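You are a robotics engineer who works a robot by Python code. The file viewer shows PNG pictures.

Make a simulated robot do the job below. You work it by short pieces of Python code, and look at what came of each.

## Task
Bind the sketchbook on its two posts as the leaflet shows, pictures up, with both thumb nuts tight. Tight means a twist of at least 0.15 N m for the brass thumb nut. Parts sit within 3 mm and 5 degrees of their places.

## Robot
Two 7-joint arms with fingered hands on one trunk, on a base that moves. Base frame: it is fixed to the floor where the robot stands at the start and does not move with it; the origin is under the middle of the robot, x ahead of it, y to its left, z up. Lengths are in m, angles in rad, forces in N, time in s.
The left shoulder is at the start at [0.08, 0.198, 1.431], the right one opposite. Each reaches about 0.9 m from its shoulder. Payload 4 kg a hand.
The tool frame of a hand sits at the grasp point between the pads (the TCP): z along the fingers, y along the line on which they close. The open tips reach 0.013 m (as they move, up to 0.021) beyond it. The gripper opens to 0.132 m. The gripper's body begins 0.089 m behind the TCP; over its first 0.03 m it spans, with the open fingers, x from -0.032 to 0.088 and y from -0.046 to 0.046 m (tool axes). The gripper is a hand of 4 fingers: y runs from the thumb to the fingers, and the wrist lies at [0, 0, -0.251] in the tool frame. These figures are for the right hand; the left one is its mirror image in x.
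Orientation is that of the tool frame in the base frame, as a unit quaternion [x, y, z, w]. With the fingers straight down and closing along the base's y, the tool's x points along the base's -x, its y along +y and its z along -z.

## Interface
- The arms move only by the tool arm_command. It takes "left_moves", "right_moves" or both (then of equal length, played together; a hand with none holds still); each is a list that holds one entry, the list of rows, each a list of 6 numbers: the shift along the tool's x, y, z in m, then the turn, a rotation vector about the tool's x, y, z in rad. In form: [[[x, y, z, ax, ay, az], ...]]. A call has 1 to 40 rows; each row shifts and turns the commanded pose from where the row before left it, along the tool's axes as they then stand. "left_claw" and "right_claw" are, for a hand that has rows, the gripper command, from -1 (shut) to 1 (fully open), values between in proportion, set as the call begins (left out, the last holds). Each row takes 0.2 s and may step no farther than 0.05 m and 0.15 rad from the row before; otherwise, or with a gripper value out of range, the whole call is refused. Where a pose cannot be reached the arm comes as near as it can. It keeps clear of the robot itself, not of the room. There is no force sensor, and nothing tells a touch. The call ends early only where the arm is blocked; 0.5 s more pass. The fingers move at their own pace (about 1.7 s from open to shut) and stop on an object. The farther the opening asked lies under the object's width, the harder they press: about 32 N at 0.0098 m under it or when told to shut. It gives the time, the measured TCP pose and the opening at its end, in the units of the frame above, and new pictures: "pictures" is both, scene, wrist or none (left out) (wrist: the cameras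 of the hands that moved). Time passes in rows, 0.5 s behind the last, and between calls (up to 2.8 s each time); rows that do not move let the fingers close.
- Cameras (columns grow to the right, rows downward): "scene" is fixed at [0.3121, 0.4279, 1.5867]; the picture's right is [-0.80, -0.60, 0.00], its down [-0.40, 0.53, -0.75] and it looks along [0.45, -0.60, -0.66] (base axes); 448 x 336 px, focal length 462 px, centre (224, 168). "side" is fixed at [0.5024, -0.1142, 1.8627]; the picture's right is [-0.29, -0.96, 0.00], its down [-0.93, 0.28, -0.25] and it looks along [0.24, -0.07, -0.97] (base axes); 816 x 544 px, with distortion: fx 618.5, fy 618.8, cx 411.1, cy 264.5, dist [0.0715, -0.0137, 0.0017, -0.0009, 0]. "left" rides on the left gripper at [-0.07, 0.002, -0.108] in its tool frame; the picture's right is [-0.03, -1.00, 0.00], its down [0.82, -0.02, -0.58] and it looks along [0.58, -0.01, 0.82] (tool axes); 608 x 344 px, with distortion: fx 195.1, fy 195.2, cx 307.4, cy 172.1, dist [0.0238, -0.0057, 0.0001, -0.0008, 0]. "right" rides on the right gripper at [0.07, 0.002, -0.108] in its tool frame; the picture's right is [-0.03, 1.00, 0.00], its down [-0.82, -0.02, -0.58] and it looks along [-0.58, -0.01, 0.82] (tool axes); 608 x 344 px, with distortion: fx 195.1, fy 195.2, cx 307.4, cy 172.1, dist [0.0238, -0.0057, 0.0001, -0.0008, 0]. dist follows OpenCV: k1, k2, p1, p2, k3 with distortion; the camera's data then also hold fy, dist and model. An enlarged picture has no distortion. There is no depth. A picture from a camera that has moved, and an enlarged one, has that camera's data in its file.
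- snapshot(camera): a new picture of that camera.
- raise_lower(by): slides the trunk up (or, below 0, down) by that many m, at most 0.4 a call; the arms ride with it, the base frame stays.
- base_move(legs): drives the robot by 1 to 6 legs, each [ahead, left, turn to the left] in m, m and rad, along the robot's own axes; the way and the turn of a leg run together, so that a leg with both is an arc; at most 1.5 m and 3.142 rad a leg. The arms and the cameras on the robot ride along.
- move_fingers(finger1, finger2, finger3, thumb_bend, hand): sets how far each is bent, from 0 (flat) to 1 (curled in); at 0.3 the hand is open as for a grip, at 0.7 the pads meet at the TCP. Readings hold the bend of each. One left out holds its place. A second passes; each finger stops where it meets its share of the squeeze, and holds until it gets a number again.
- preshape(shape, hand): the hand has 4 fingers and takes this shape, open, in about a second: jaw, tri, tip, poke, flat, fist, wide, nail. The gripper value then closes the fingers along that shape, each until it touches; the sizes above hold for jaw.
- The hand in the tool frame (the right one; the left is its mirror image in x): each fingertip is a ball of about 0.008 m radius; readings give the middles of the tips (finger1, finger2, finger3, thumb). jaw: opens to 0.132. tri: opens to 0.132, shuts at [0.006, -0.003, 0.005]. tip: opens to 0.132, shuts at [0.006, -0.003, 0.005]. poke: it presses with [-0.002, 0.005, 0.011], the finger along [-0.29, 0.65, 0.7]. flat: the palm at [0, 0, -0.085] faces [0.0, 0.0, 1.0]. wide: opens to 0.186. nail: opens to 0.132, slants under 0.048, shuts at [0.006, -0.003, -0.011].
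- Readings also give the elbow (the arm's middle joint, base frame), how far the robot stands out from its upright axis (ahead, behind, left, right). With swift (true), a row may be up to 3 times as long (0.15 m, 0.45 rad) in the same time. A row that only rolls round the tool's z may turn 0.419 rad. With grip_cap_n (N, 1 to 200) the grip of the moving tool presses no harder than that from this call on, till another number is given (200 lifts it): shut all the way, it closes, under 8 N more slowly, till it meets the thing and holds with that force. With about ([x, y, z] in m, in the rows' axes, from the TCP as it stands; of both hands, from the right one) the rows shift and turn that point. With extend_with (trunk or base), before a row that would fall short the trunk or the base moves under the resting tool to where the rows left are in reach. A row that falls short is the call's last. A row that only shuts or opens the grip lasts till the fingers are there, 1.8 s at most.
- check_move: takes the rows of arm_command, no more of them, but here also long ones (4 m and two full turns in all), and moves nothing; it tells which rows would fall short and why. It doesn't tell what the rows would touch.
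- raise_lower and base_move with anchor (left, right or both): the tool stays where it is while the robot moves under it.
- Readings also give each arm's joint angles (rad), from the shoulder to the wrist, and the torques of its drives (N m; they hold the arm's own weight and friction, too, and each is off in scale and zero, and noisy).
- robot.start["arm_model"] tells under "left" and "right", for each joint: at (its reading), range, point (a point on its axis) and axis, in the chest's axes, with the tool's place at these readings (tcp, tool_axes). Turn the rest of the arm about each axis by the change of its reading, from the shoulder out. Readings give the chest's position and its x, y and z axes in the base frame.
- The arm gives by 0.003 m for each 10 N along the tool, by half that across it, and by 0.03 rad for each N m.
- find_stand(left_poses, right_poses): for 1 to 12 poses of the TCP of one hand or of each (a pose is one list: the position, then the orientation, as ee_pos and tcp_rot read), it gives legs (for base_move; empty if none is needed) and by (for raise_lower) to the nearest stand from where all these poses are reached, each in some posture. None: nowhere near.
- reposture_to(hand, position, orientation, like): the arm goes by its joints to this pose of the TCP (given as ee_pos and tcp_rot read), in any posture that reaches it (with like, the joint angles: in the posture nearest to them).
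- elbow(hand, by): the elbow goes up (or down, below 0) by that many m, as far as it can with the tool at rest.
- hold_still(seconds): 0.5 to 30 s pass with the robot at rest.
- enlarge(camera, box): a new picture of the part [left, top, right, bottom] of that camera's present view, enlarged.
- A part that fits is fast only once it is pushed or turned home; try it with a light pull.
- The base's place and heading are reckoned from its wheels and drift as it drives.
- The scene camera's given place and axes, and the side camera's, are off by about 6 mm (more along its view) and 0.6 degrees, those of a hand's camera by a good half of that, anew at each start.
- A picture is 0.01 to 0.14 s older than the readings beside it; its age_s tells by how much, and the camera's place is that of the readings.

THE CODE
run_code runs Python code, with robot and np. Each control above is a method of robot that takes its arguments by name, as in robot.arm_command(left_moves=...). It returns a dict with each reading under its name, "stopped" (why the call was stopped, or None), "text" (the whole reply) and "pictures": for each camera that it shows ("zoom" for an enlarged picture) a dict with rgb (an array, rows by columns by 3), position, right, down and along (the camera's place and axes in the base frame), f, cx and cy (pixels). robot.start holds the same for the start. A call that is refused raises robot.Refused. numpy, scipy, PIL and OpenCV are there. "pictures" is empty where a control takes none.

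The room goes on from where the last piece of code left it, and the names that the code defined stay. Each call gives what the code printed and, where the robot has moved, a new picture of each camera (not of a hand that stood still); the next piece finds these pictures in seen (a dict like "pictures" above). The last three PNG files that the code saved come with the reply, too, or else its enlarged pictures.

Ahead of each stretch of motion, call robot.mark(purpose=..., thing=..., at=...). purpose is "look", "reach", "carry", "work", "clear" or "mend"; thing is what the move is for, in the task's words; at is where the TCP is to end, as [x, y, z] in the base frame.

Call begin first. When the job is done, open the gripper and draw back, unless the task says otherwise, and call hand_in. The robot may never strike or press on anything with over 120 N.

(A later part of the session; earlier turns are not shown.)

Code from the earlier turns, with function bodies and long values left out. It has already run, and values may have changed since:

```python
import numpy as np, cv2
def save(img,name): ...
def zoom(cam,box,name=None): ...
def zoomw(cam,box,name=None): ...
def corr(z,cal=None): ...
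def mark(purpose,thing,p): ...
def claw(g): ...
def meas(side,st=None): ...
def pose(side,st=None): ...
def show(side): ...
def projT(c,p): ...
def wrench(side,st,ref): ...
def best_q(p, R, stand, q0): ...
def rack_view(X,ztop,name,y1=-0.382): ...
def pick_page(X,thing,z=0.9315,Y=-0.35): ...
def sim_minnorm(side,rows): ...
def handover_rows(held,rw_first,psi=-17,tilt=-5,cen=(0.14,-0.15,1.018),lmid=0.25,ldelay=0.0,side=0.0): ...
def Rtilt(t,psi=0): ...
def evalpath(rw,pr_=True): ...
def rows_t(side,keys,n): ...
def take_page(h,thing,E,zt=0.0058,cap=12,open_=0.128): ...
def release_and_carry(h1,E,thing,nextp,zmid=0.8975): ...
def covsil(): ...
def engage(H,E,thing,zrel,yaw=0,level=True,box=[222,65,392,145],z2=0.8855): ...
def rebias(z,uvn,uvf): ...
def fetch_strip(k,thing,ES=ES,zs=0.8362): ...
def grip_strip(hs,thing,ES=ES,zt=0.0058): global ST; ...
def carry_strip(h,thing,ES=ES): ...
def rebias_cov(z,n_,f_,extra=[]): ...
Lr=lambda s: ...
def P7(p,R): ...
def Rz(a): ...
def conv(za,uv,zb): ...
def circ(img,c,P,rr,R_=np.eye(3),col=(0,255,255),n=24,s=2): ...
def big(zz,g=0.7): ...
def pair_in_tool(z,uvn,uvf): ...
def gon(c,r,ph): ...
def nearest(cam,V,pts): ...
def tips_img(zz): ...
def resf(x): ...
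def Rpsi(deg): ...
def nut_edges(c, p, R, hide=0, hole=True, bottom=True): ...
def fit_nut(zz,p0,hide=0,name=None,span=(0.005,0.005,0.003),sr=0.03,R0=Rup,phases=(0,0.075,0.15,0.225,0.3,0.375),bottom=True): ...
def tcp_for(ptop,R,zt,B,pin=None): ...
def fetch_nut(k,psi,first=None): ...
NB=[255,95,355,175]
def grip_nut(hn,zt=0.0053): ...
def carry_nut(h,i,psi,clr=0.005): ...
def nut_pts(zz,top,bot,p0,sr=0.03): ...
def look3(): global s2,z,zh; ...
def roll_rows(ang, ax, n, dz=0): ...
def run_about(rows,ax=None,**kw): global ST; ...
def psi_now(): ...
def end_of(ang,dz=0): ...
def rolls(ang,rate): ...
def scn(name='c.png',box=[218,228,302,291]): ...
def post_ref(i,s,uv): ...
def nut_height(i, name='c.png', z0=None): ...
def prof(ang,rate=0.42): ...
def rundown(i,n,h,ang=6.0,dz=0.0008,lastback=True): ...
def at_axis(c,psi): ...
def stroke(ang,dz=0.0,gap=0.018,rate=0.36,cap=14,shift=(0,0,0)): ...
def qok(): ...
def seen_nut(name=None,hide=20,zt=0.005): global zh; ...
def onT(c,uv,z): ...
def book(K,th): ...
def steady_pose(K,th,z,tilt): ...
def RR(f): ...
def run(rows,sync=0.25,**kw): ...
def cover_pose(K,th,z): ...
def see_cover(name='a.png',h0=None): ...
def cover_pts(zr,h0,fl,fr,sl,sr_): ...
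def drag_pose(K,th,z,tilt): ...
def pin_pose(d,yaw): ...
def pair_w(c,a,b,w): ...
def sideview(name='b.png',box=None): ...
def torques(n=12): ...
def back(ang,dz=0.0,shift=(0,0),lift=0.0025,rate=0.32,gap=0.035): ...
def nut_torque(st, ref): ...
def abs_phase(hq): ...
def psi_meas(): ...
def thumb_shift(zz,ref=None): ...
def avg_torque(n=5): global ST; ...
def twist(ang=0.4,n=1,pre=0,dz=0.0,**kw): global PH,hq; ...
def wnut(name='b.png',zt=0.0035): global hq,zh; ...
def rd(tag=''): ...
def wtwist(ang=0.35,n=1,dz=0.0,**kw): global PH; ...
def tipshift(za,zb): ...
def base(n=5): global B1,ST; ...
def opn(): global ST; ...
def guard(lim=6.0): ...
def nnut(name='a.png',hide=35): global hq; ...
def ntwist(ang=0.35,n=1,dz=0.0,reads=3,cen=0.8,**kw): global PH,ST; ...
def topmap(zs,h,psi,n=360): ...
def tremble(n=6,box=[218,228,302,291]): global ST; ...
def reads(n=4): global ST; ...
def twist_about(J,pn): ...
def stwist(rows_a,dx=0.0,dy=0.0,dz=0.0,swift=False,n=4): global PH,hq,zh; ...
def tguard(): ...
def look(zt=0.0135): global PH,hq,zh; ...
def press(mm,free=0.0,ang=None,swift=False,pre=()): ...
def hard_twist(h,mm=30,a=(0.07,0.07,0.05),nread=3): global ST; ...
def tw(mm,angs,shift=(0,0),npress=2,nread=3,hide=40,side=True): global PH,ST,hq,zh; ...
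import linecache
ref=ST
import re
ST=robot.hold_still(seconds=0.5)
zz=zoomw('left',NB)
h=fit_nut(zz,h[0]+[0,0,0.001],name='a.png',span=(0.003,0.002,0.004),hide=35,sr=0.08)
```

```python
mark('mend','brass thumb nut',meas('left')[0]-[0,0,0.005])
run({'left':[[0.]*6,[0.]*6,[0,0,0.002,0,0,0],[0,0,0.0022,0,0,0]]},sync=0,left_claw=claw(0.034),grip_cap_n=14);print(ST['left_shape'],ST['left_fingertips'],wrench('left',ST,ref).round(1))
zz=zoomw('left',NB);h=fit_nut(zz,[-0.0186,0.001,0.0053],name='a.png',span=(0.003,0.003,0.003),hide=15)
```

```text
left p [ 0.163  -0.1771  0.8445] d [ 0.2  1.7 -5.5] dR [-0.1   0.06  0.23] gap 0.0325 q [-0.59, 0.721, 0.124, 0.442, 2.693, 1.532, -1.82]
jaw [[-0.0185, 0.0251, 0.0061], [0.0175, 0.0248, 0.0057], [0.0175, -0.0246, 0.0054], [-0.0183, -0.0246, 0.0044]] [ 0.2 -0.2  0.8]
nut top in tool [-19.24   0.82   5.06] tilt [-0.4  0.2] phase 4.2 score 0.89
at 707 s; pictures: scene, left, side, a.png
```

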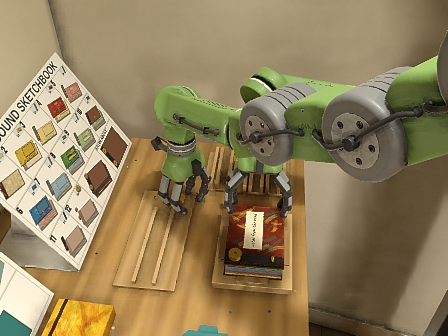

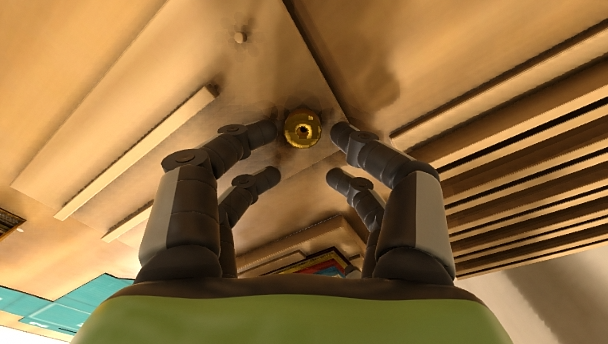

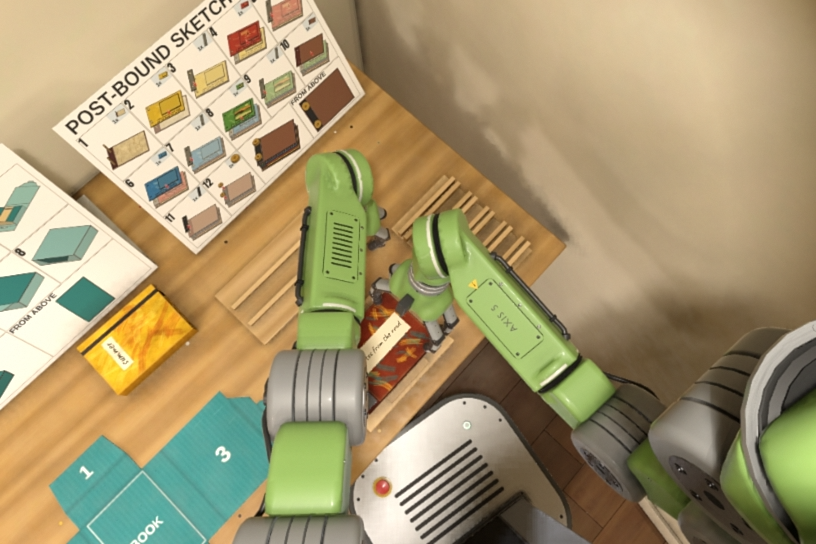

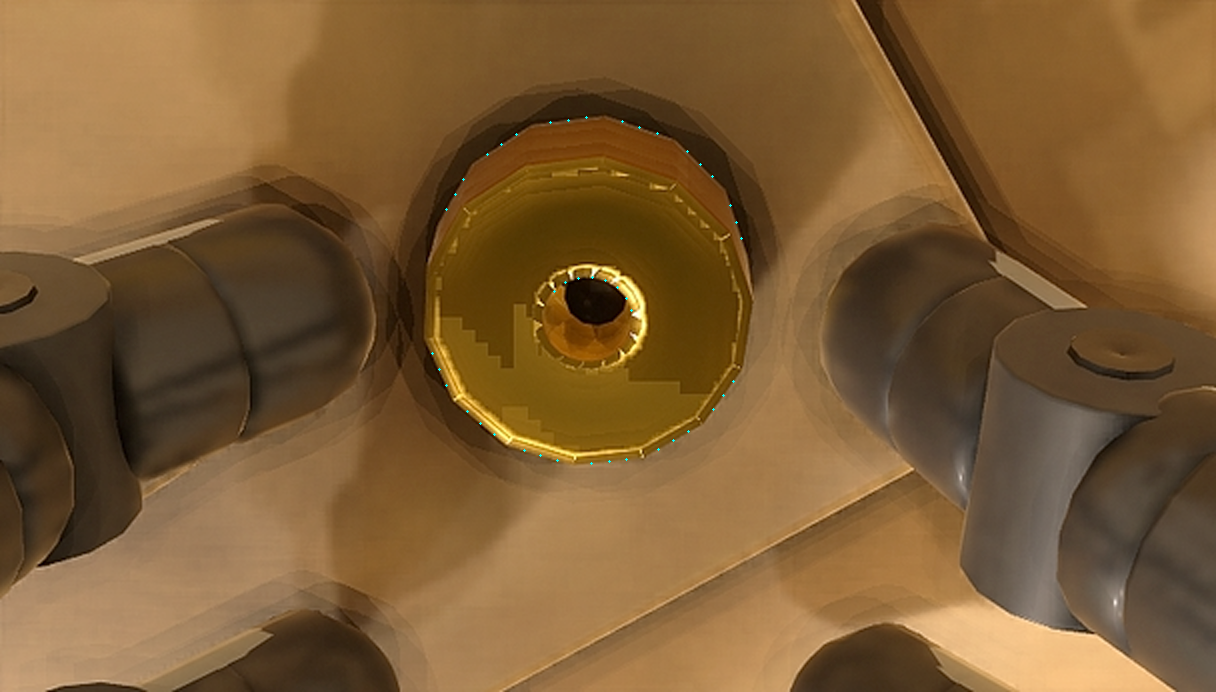

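```python
mark('reach','brass thumb nut',meas('left')[0]);t0=ST['clock']
run({'left':[[0.]*6]},sync=0,left_claw=-1,grip_cap_n=14);print(ST['clock'],ST['left_fingertips'],ST['left_bend'],wrench('left',ST,ref).round(1))
zz=zoomw('left',NB);h=fit_nut(zz,h[0]+[0,0,0.001],name='b.png',span=(0.003,0.002,0.004),hide=35,sr=0.08)
```

```text
left p [ 0.1642 -0.1802  0.8508] d [ 1.4 -1.3  0.8] dR [-0.25 -0.39  0.11] gap 0.0067 q [-0.59, 0.707, 0.141, 0.456, 2.688, 1.543, -1.824]
709.0 [[-0.0185, 0.0133, 0.0054], [0.0187, 0.0095, 0.0046], [0.0179, -0.0091, 0.0051], [-0.0172, -0.0106, 0.0046]] [0.67, 0.69, 0.69, 0.68] [-0.5  1.7 13.7]
nut top in tool [-17.1    0.43  11.62] tilt [0.6 1. ] phase 4.5 score 0.78
at 709 s; pictures: scene, left, side, b.png
```

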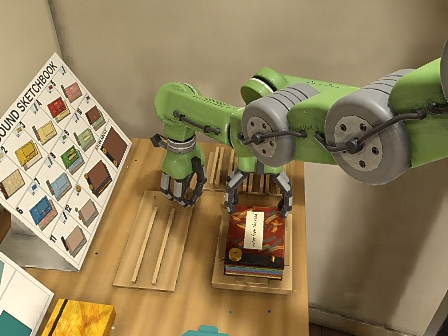

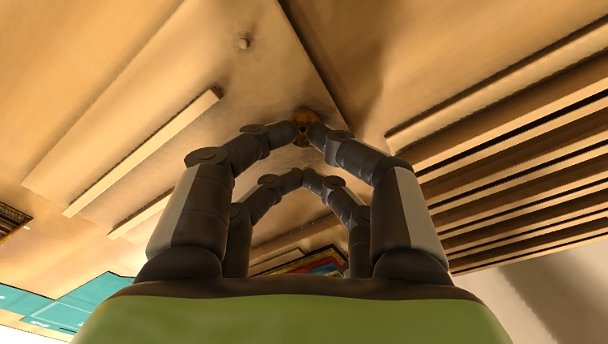

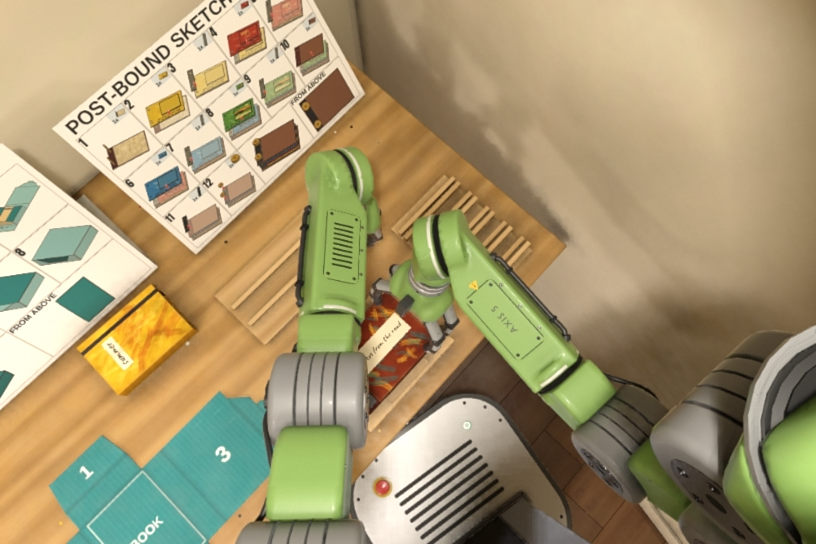

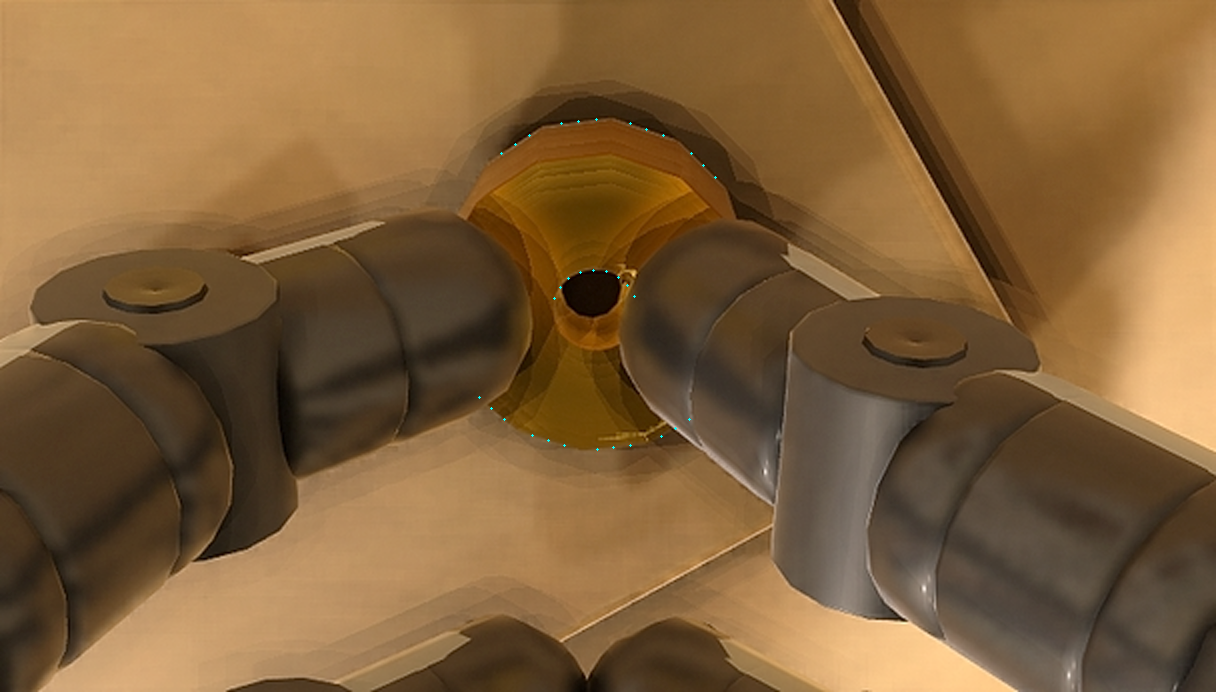

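```python
ks=sorted([k for k in linecache.cache if str(k).startswith('code')],key=lambda s:int(s[4:]))
for k in ks:
    n=int(k[4:]);s=''.join(linecache.cache[k][2])
    if 'linecache' in s or n>241: continue
    hits=re.findall(r"preshape\([^)]*\)",s)
    if n>=135:
        hits+=re.findall(r"move_fingers\([^)]*\)|\w+_claw=[^,)]*\)?|grip_cap_n=\w+|(?<!def )stroke\([^)]*\)|go\(right=|raise_lower\([^)]*\)|mark\('\w+','[^']*'",s)
    if hits: print(n,' | '.join(dict.fromkeys(hits)).replace("'brass thumb nut'",'N').replace(",hand='left'",'').replace('move_fingers','mf')[:260])
```

```text
135 mark('reach',N | left_claw=claw(0.034) | grip_cap_n=14 | mark('clear','black strip'
136 mark('reach',N | left_claw=-1 | grip_cap_n=14
137 mark('carry',N
138 mark('carry',N
141 mark('carry',N
143 mark('carry',N
145 mark('work',N
146 mark('work',N
147 mark('work',N
148 mark('work',N | left_claw=claw(0.034) | left_claw=claw(gap) | grip_cap_n=cap
149 stroke(5.6,0.0006)
150 stroke(ang,dz)
152 mark('mend',N
153 mark('mend',N | raise_lower(by=0.072,anchor='left')
155 mark('mend',N | raise_lower(by=0.06,anchor='left')
156 mark('work',N | left_claw=claw(0.034) | mark('reach',N | stroke(5.5,0.0008,rate=0.36)
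157 mark('work',N | left_claw=claw(gap) | grip_cap_n=cap | stroke(5.7,0.0008,shift=sh)
164 mark('mend','sketchbook' | right_claw=1)
167 mark('mend','sketchbook' | go(right=
169 mark('mend','sketchbook' | right_claw=claw(0.105) | grip_cap_n=24
170 mark('mend','sketchbook'
172 mark('mend','sketchbook' | go(right=
174 mark('mend','sketchbook' | go(right=
176 mark('reach',N
178 mark('mend','sketchbook' | right_claw=claw(0.124) | left_claw=claw(0.034)
179 mark('work','sketchbook' | right_claw=claw(0.107) | grip_cap_n=20 | stroke(5.6,-0.0004,gap=0.017,rate=0.24,cap=14)
181 mark('work','sketchbook' | right_claw=claw(0.107) | grip_cap_n=20 | stroke(5.6,-0.0004,gap=0.017,rate=0.24,cap=14)
184 mark('work',N | left_claw=claw(gap)
185 mark('work',N | left_claw=-1 | grip_cap_n=24
186 mark('mend',N | left_claw=claw(0.035)
187 mark('work',N | left_claw=claw(0.034) | left_claw=claw(0.015) | grip_cap_n=16
188 mark('work',N
189 mark('work',N | left_claw=claw(0.033)
192 mark('work',N | left_claw=-1 | grip_cap_n=30
193 mark('work',N
194 mark('work',N
197 mark('mend',N | left_claw=claw(0.034) | grip_cap_n=16
198 mark('work',N | left_claw=-1 | grip_cap_n=16
202 mark('mend','sketchbook' | left_claw=claw(0.004) | right_claw=claw(0.13)
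205 mark('mend','sketchbook'
206 mark('mend','sketchbook' | right_claw=claw(0.109) | grip_cap_n=20
207 mark('work',N | grip_cap_n=200 | mf(finger1=0.73,finger2=0.73,finger3=0.73,thumb_bend=0.73)
208 mark('work',N | mf(finger1=0.76,finger2=0.76,finger3=0.76,thumb_bend=0.76)
209 mark('work',N
210 mark('work',N
211 preshape(shape='nail') | mark('work',N
212 mark('reach',N | left_claw=claw(0.036) | grip_cap_n=200
213 mark('reach',N | right_claw=claw(0.116) | mark('work','sketchbook' | right_claw=claw(0.085)
214 left_claw=claw(0.034) | mark('work',N | left_claw=-1 | grip_cap_n=24
215 mark('work',N | left_claw=claw(0.019) | grip_cap_n=200
216 mark('work',N
218 mark('work',N | left_claw=claw(0.031)
219 mark('work',N | left_claw=claw(0.012)
220 mark('work',N | mf(finger1=0.595,finger2=0.58,finger3=0.58,thumb_bend=0.595)
221 mf(finger1=0.595,thumb_bend=0.595) | mark('work',N | mf(finger1=0.665,thumb_bend=0.665)
222 mark('work',N
224 mark('work',N
226 mark('work',N
229 mark('work',N | mf(finger1=0.668,thumb_bend=0.668)
230 mark('work',N | mf(finger1=0.688,thumb_bend=0.694)
231 mark('work',N
232 mark('work',N
234 mark('work',N | mf(finger1=0.70,thumb_bend=0.706)
235 mark('work',N
236 mark('work',N
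238 mark('work',N
239 mark('work',N
240 mark('work',N | mf(finger1=0.680,thumb_bend=0.681)
at 709 s; pictures: none, as the robot has not moved
```

```python
p,R=pose('left')
r=robot.check_move(left_moves=[[[0,0,0.012,0,0,0],[0,0,0.011,0,0,0]]]);print(r['text'][:200])
if 'every row is in reach' in r['text']:
    mark('mend','brass thumb nut',p+[0,0,0.015])
    run({'left':[[0,0,-0.005,0,0,0],[0,0,-0.009,0,0,0],[0,0,-0.006,0,0,0]]},sync=0,left_claw=claw(0.02))
    ST=robot.preshape(shape='nail',hand='left');print(ST['left_shape'],ST['left_fingertips'],ST['stopped'])
    mark('reach','brass thumb nut',p-[0,0,0.024])
    run({'left':[[0.]*6]*7+[[0,0,0.004,0,0,0],[0,0,0.008,0,0,0],[0,0,0.008,0,0,0],[0,0,0.006,0,0,0],[0,0,0.003,0,0,0]]},sync=0,left_claw=claw(0.035),grip_cap_n=14);print(ST['left_fingertips'],wrench('left',ST,ref).round(1))
    NB2=[245,100,365,195]
    zz=zoomw('left',NB2);h=fit_nut(zz,[-0.0186,0.0005,-0.004],name='a.png',span=(0.003,0.003,0.003),hide=15)
    s=zoom('scene',[150,170,215,219]);save(big(s,0.8),'b.png')
```

```text
every row is in reach
left fingertips at the last pose, as now bent (base frame): [[0.844, -0.108, 0.82], [0.808, -0.103, 0.817], [0.808, -0.111, 0.819], [0.844, -0.116, 0.82]]
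left p [ 0.1621 -0.1799  0.8631] d [-0.7 -1.  -6.9] dR [0.12 0.19 0.11] gap 0.0186 q [-0.593, 0.634, 0.234, 0.506, 2.648, 1.644, -1.864]
nail [[-0.0183, 0.0735, 0.0052], [0.0183, 0.0728, 0.0056], [0.0187, -0.0714, 0.0062], [-0.0181, -0.0736, 0.007]] None
left p [ 0.1637 -0.1778  0.8367] d [ 0.9  1.1 -4.3] dR [0.12 0.19 0.23] gap 0.0349 q [-0.59, 0.771, 0.061, 0.414, 2.714, 1.48, -1.803]
[[-0.0184, 0.0242, -0.0107], [0.018, 0.026, -0.0115], [0.0179, -0.0257, -0.0113], [-0.0187, -0.026, -0.011]] [ 0.6 -0.1 -0.1]
nut top in tool [-18.73  -1.45  -3.34] tilt [-0.8  0.2] phase 7.7 score 0.79
at 722 s; pictures: scene, left, side, a.png, b.png
```

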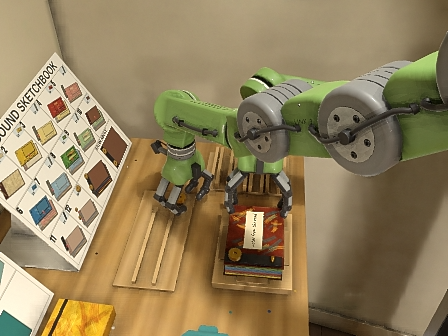

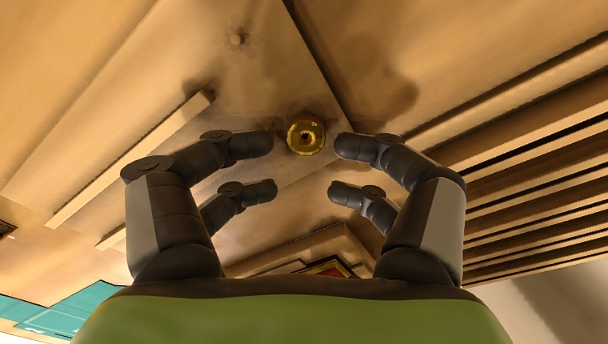

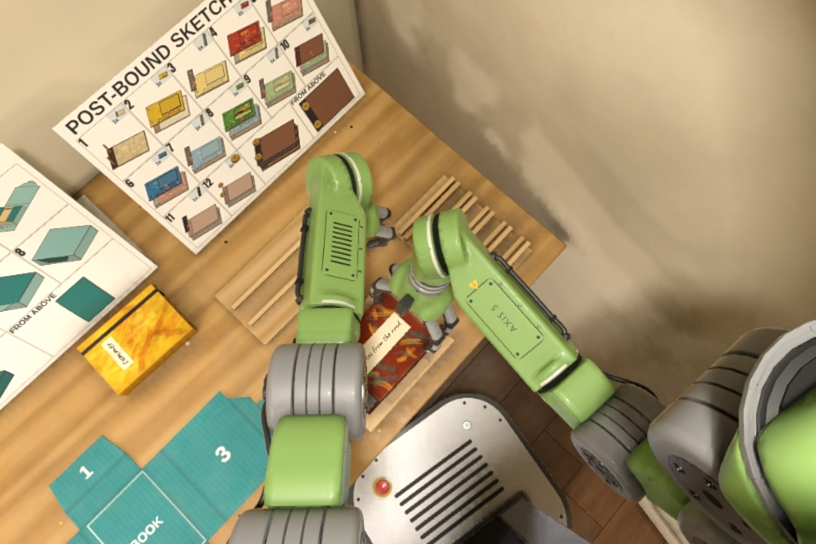

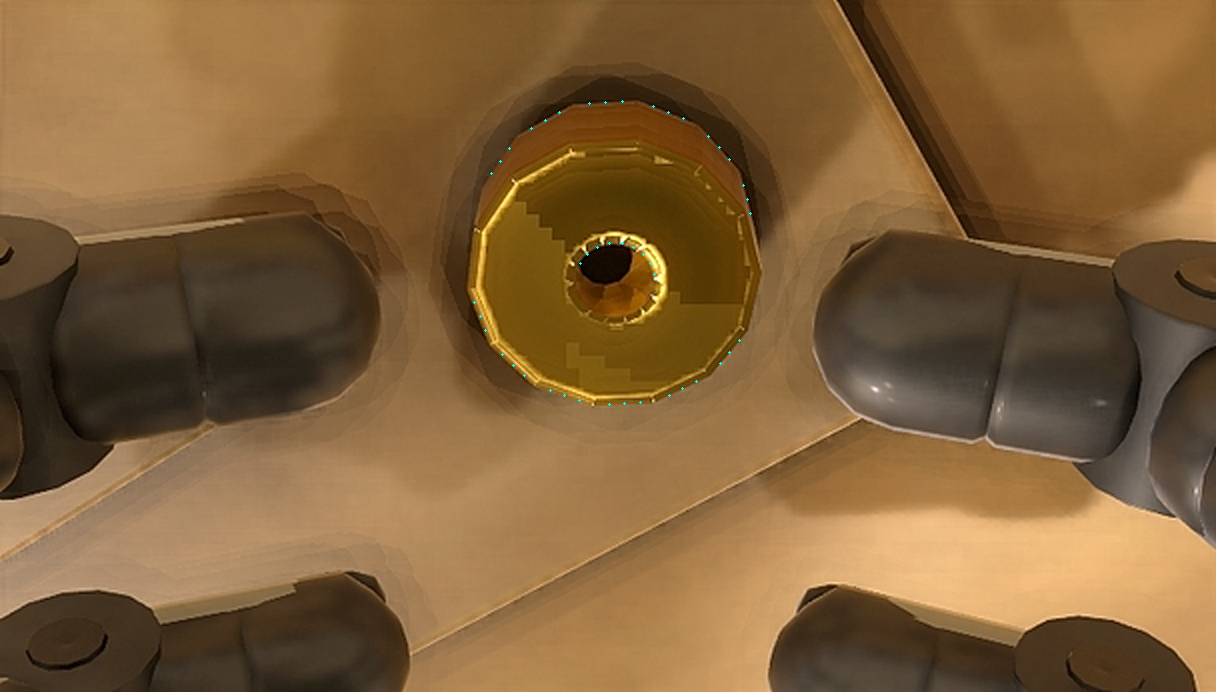

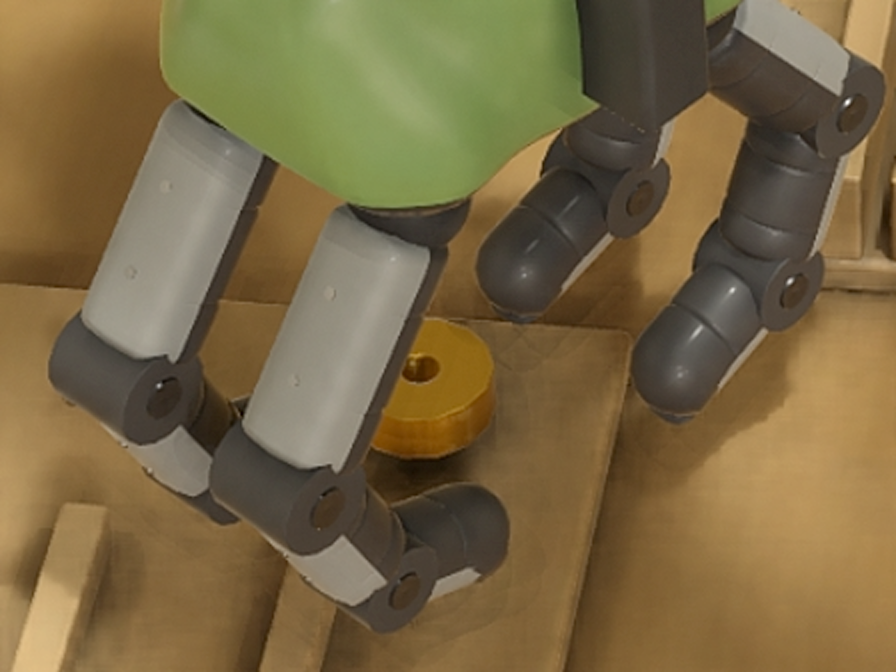

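```python
rows=[[0,-0.0003,0.003,0,0,0],[0,-0.0004,0.004,0,0,0],[0,0,0.003,0,0,0],[0,0,0.0015,0,0,0]]
r=robot.check_move(left_moves=[rows]);print(r['text'][:200])
if 'every row is in reach' in r['text']:
    ref=ST;mark('reach','brass thumb nut',meas('left')[0]-[0,0,0.0115])
    run({'left':rows},sync=0);print(ST['left_fingertips'],wrench('left',ST,ref).round(1),ST['chest position'])
    zz=zoomw('left',NB2);h=fit_nut(zz,[-0.0186,-0.0008,-0.0145],name='a.png',span=(0.003,0.003,0.003),hide=15)
    s=zoom('scene',[150,170,215,219]);save(big(s,0.8),'b.png')
```

```text
every row is in reach
left fingertips at the last pose, as now bent (base frame): [[0.846, -0.089, 0.835], [0.81, -0.086, 0.835], [0.806, -0.136, 0.835], [0.842, -0.139, 0.835]]
left p [ 0.1644 -0.1793  0.8256] d [ 2.   0.1 -3.9] dR [0.12 0.19 0.23] gap 0.0351 q [-0.592, 0.909, -0.091, 0.337, 2.756, 1.363, -1.756]
[[-0.0176, 0.0262, -0.0115], [0.018, 0.026, -0.0115], [0.0179, -0.0257, -0.0113], [-0.0179, -0.0246, -0.0106]] [0.4 0.9 2. ] [0.2887, -0.1749, 1.4245]
nut top in tool [-18.23   0.19 -14.38] tilt [-0.6  0.2] phase 7.5 score 0.87
at 729 s; pictures: scene, left, side, a.png, b.png
```

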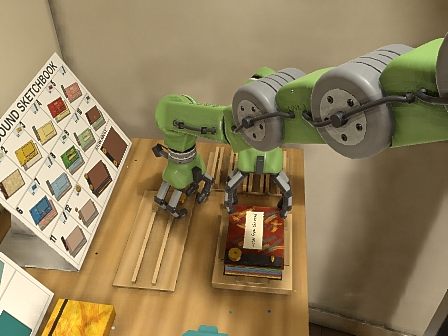

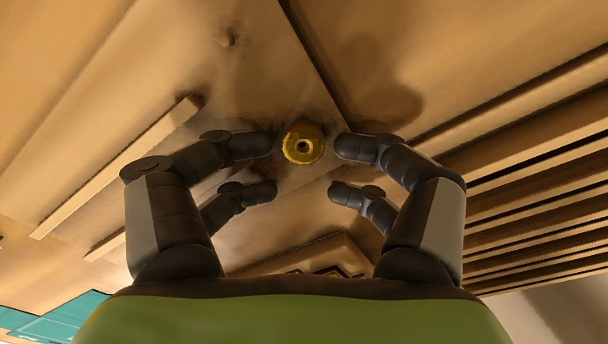

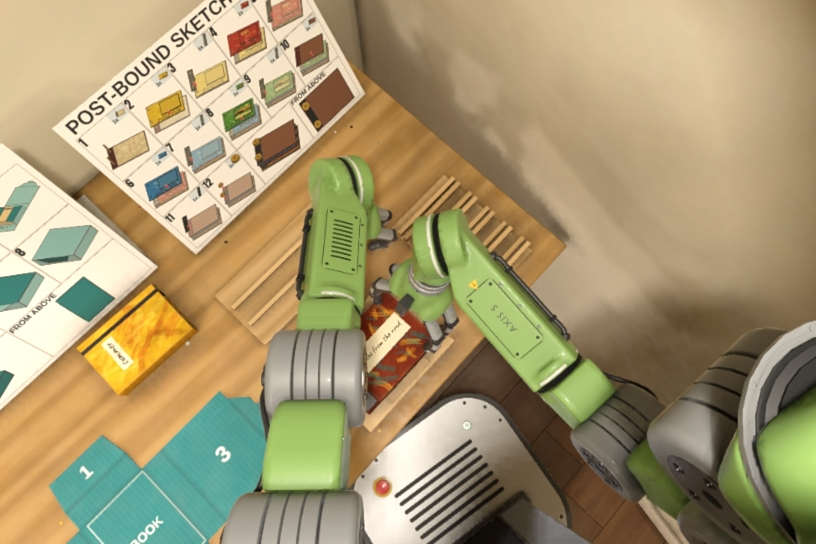

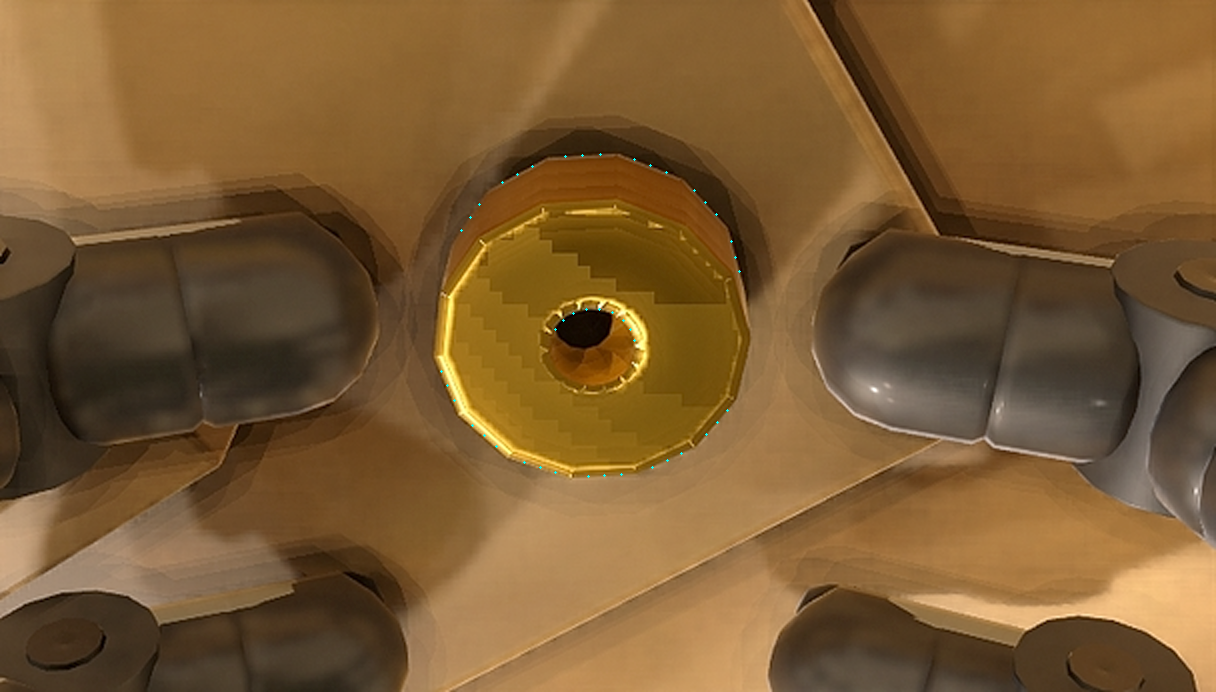

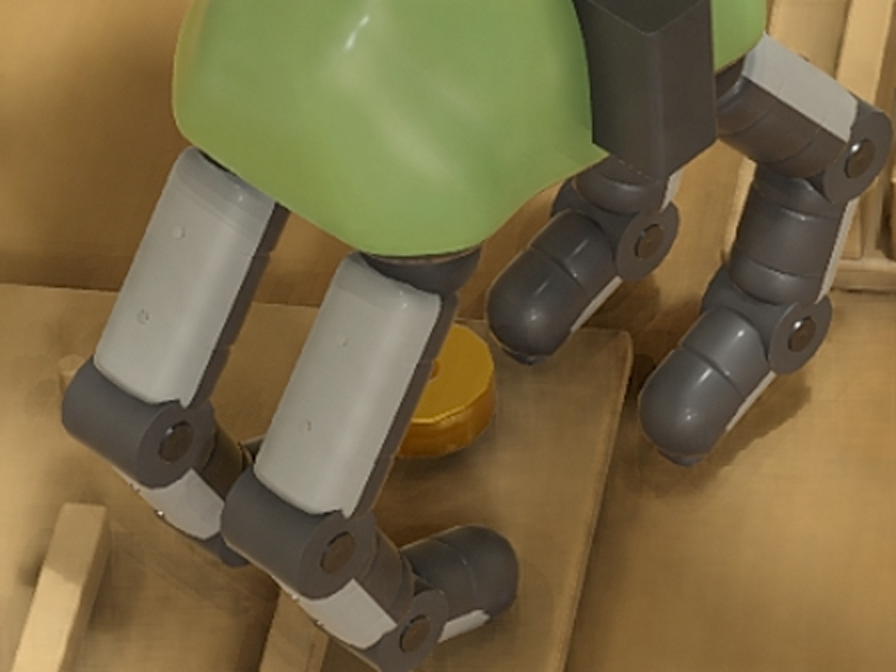

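```python
s['cam']='scene';c=corr(s);p,R=meas('left');print(s['rgb'].shape,big(s,0.8).shape)
k=big(s,0.8).shape[1]/s['rgb'].shape[1]
nt=p+R@h[0];print('nut top',nt.round(4),((projT(c,nt)+0.5)*k-0.5).round(0),'seen (420,368)')
for nm,f in zip(('f1','f2','f3','th'),ST['left_fingertips']):
    q=p+R@np.array(f);print(nm,q.round(4),((projT(c,q)+0.5)*k-0.5).round(0))
print('px per mm up',((projT(c,nt+[0,0,0.001])-projT(c,nt))*k).round(1))
z=zoom('scene',[168,188,202,213]);save(big(z,0.8),'a.png')
z=zoom('side',[345,195,405,255]);save(big(z,0.6),'b.png')
```

```text
(336, 448, 3) (672, 896, 3)
nut top [ 0.1795 -0.1896  0.8399] [421. 362.] seen (420,368)
f1 [ 0.1938 -0.1679  0.837 ] [314. 458.]
f2 [ 0.1645 -0.1477  0.8372] [466. 559.]
f3 [ 0.1351 -0.1903  0.837 ] [682. 392.]
th [ 0.1651 -0.2098  0.8361] [526. 302.]
px per mm up [-0.4 -4.2]
at 733 s; pictures: a.png, b.png
```

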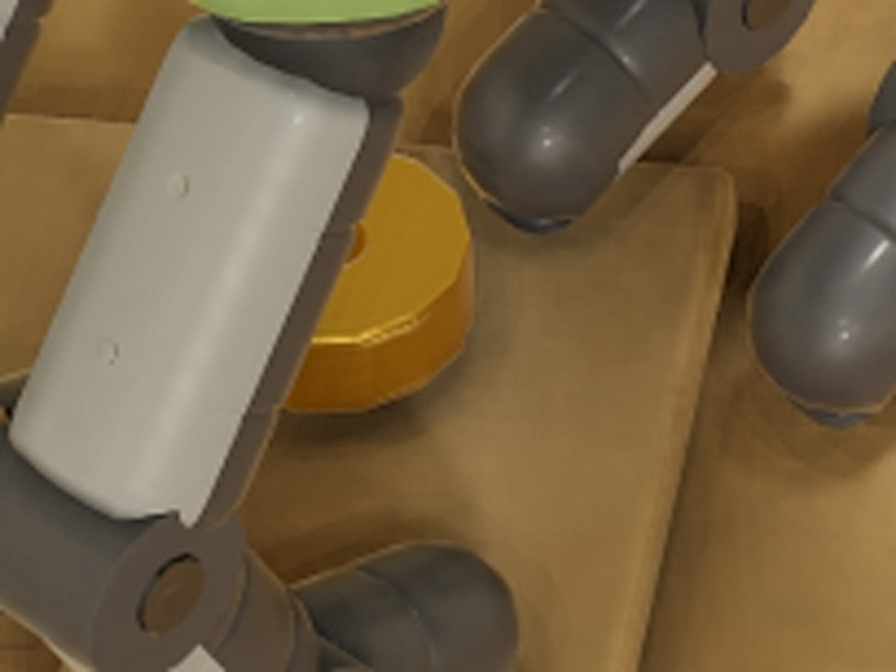

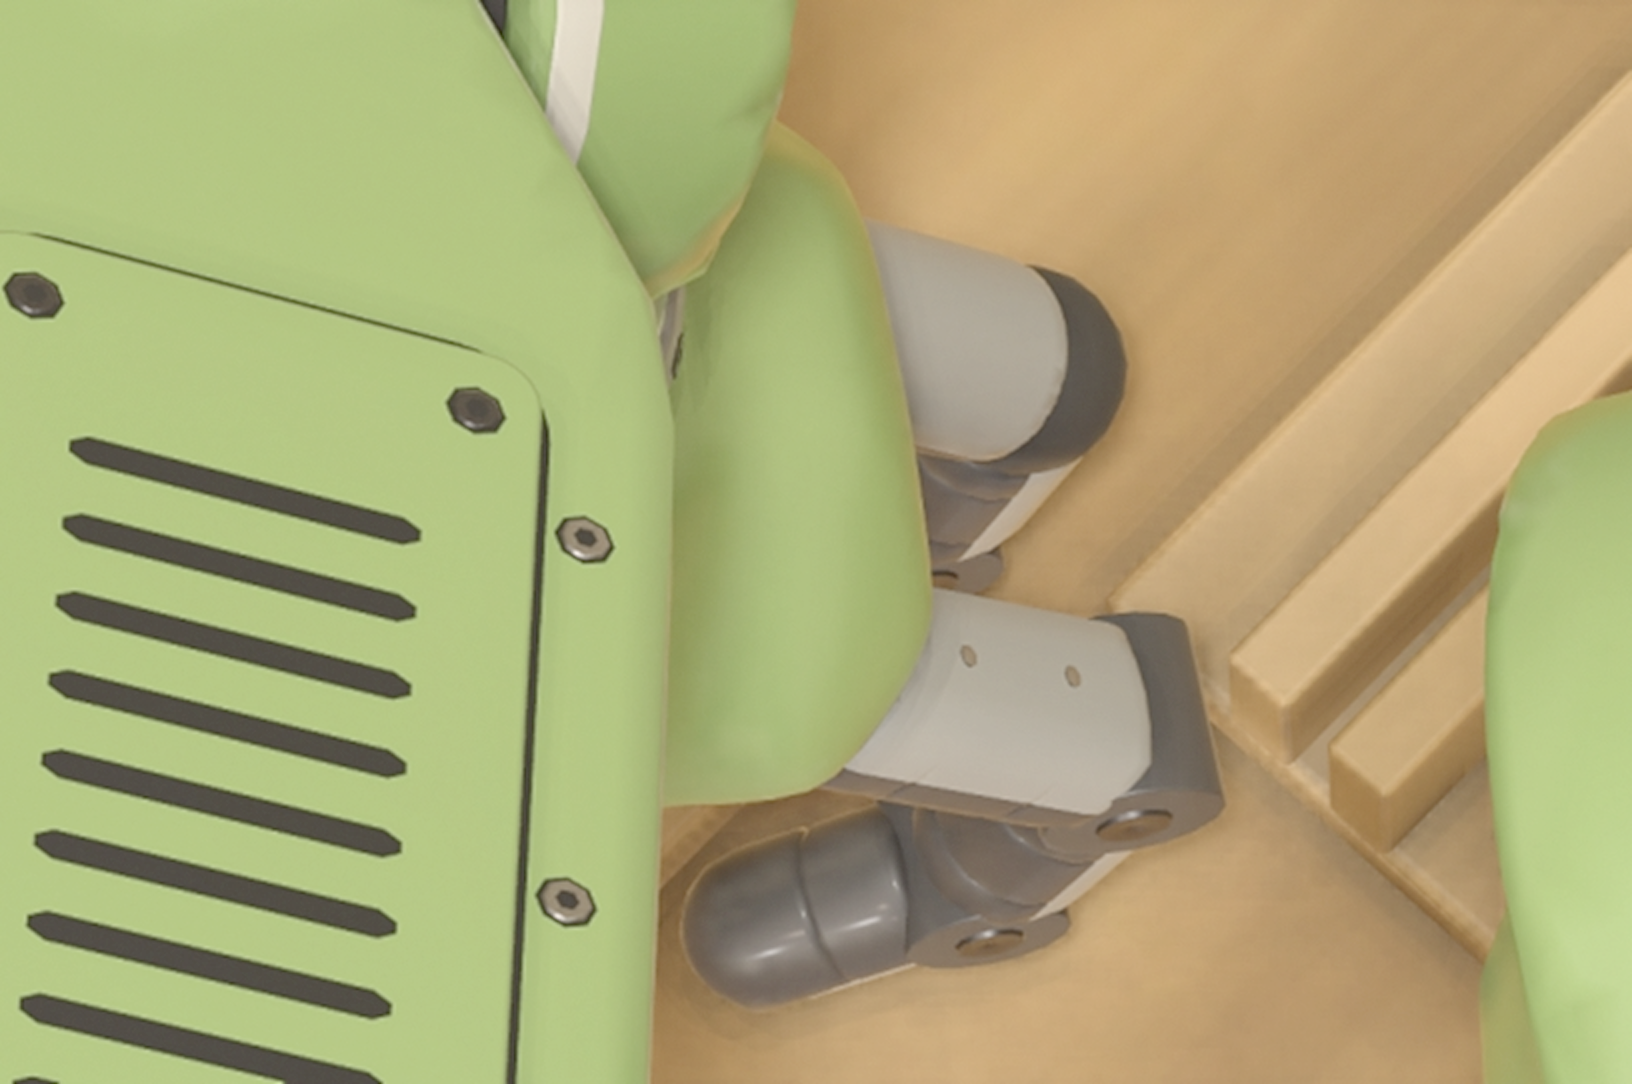

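```python
mark('reach','brass thumb nut',meas('left')[0]);ref=ST
run({'left':[[0,0.0004,0.0008,0,0,0],[0.]*6]},sync=0,left_claw=-1,grip_cap_n=5);print(ST['clock'],ST['left_fingertips'],ST['left_bend'],wrench('left',ST,ref).round(1))
for k in range(3):
    ST=robot.hold_still(seconds=0.5);print(ST['clock'],meas('left')[0].round(4),ST['left_fingertips'],wrench('left',ST,ref).round(1))
zz=zoomw('left',NB2);h=fit_nut(zz,h[0]+[0,0,0.001],name='a.png',span=(0.003,0.002,0.004),hide=35,sr=0.08)
```

```text
left p [ 0.1636 -0.1784  0.8246] d [ 1.   0.7 -4.1] dR [0.06 0.1  0.23] gap 0.0214 q [-0.59, 0.934, -0.12, 0.326, 2.761, 1.346, -1.751]
734.7 [[-0.0184, 0.0182, -0.0101], [0.0181, 0.0173, -0.0109], [0.0174, -0.015, -0.0113], [-0.0178, -0.0185, -0.011]] [0.7, 0.71, 0.71, 0.54] [0.7 0.9 4.2]
735.4 [ 0.1647 -0.1801  0.8232] [[-0.0185, 0.0105, -0.0111], [0.0176, 0.0086, -0.0111], [0.0177, -0.0065, -0.0112], [-0.0176, -0.011, -0.0113]] [-0.2 -0.9  4.4]
736.1 [ 0.168  -0.1808  0.8255] [[-0.0179, 0.0076, -0.0106], [0.0183, 0.0048, -0.0107], [0.0175, -0.0061, -0.0116], [-0.0189, -0.0075, -0.0122]] [ 5.  -3.   6.2]
736.8 [ 0.1675 -0.1807  0.8267] [[-0.0179, 0.0076, -0.0106], [0.0183, 0.0059, -0.0112], [0.0175, -0.0061, -0.0116], [-0.0189, -0.0075, -0.0122]] [ 5.5 -3.   5.4]
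nut top in tool [-21.02   2.1  -12.68] tilt [ 4.8 -1.6] phase 5.6 score 0.25
at 737 s; pictures: scene, left, side, a.png
```

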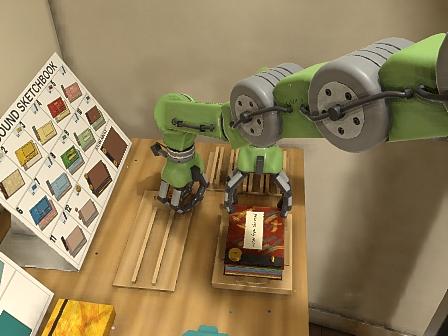

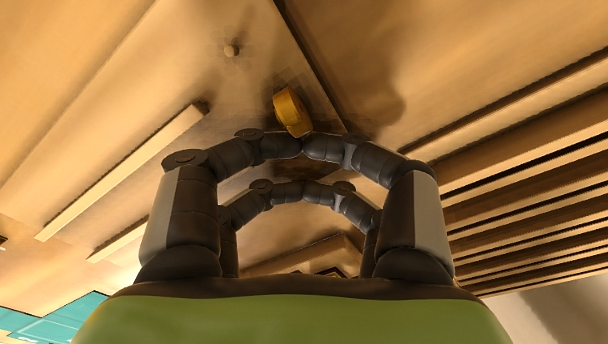

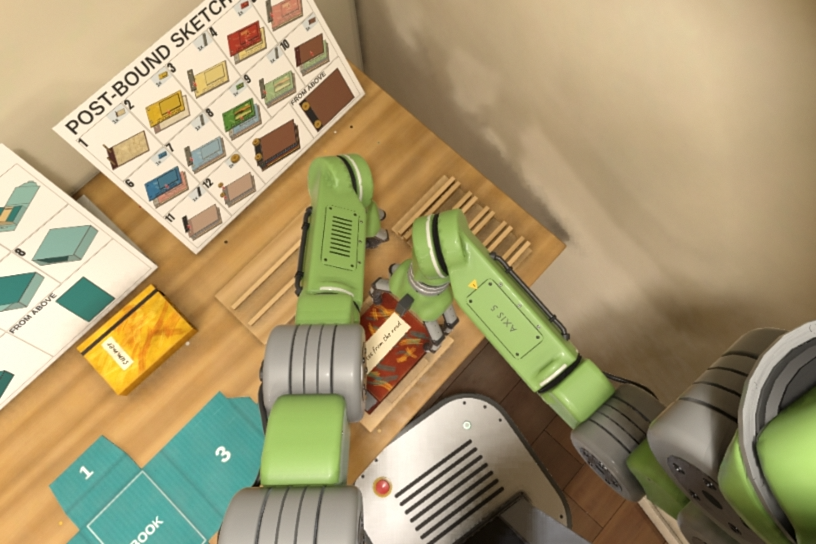

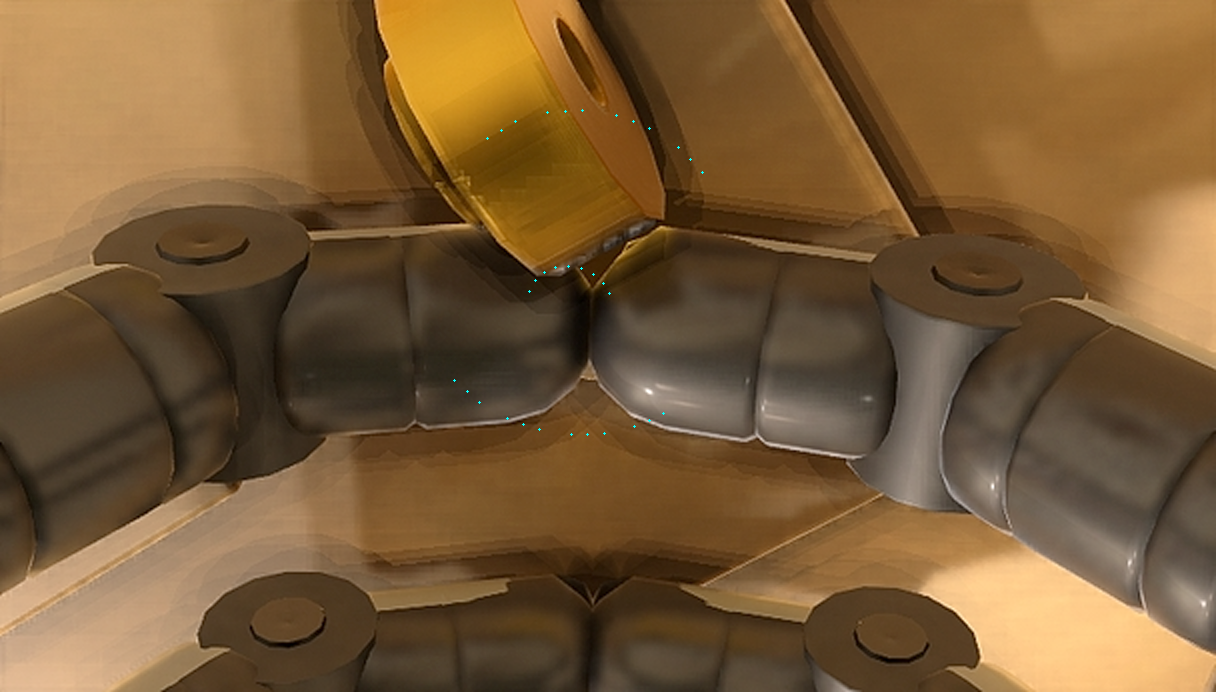

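```python
zz=zoomw('left',[235,65,355,165]);save(big(zz,0.85),'a.png')
s=zoom('scene',[145,172,215,224]);save(big(s,0.9),'b.png')
z=zoom('side',[310,185,400,260]);save(big(z,0.6),'c.png')
zz2=zoomw('left',[235,65,355,165]);print(np.abs(zz2['rgb'].astype(float)-zz['rgb']).mean())
```

```text
7.072263842409492
at 744 s; pictures: a.png, b.png, c.png
```

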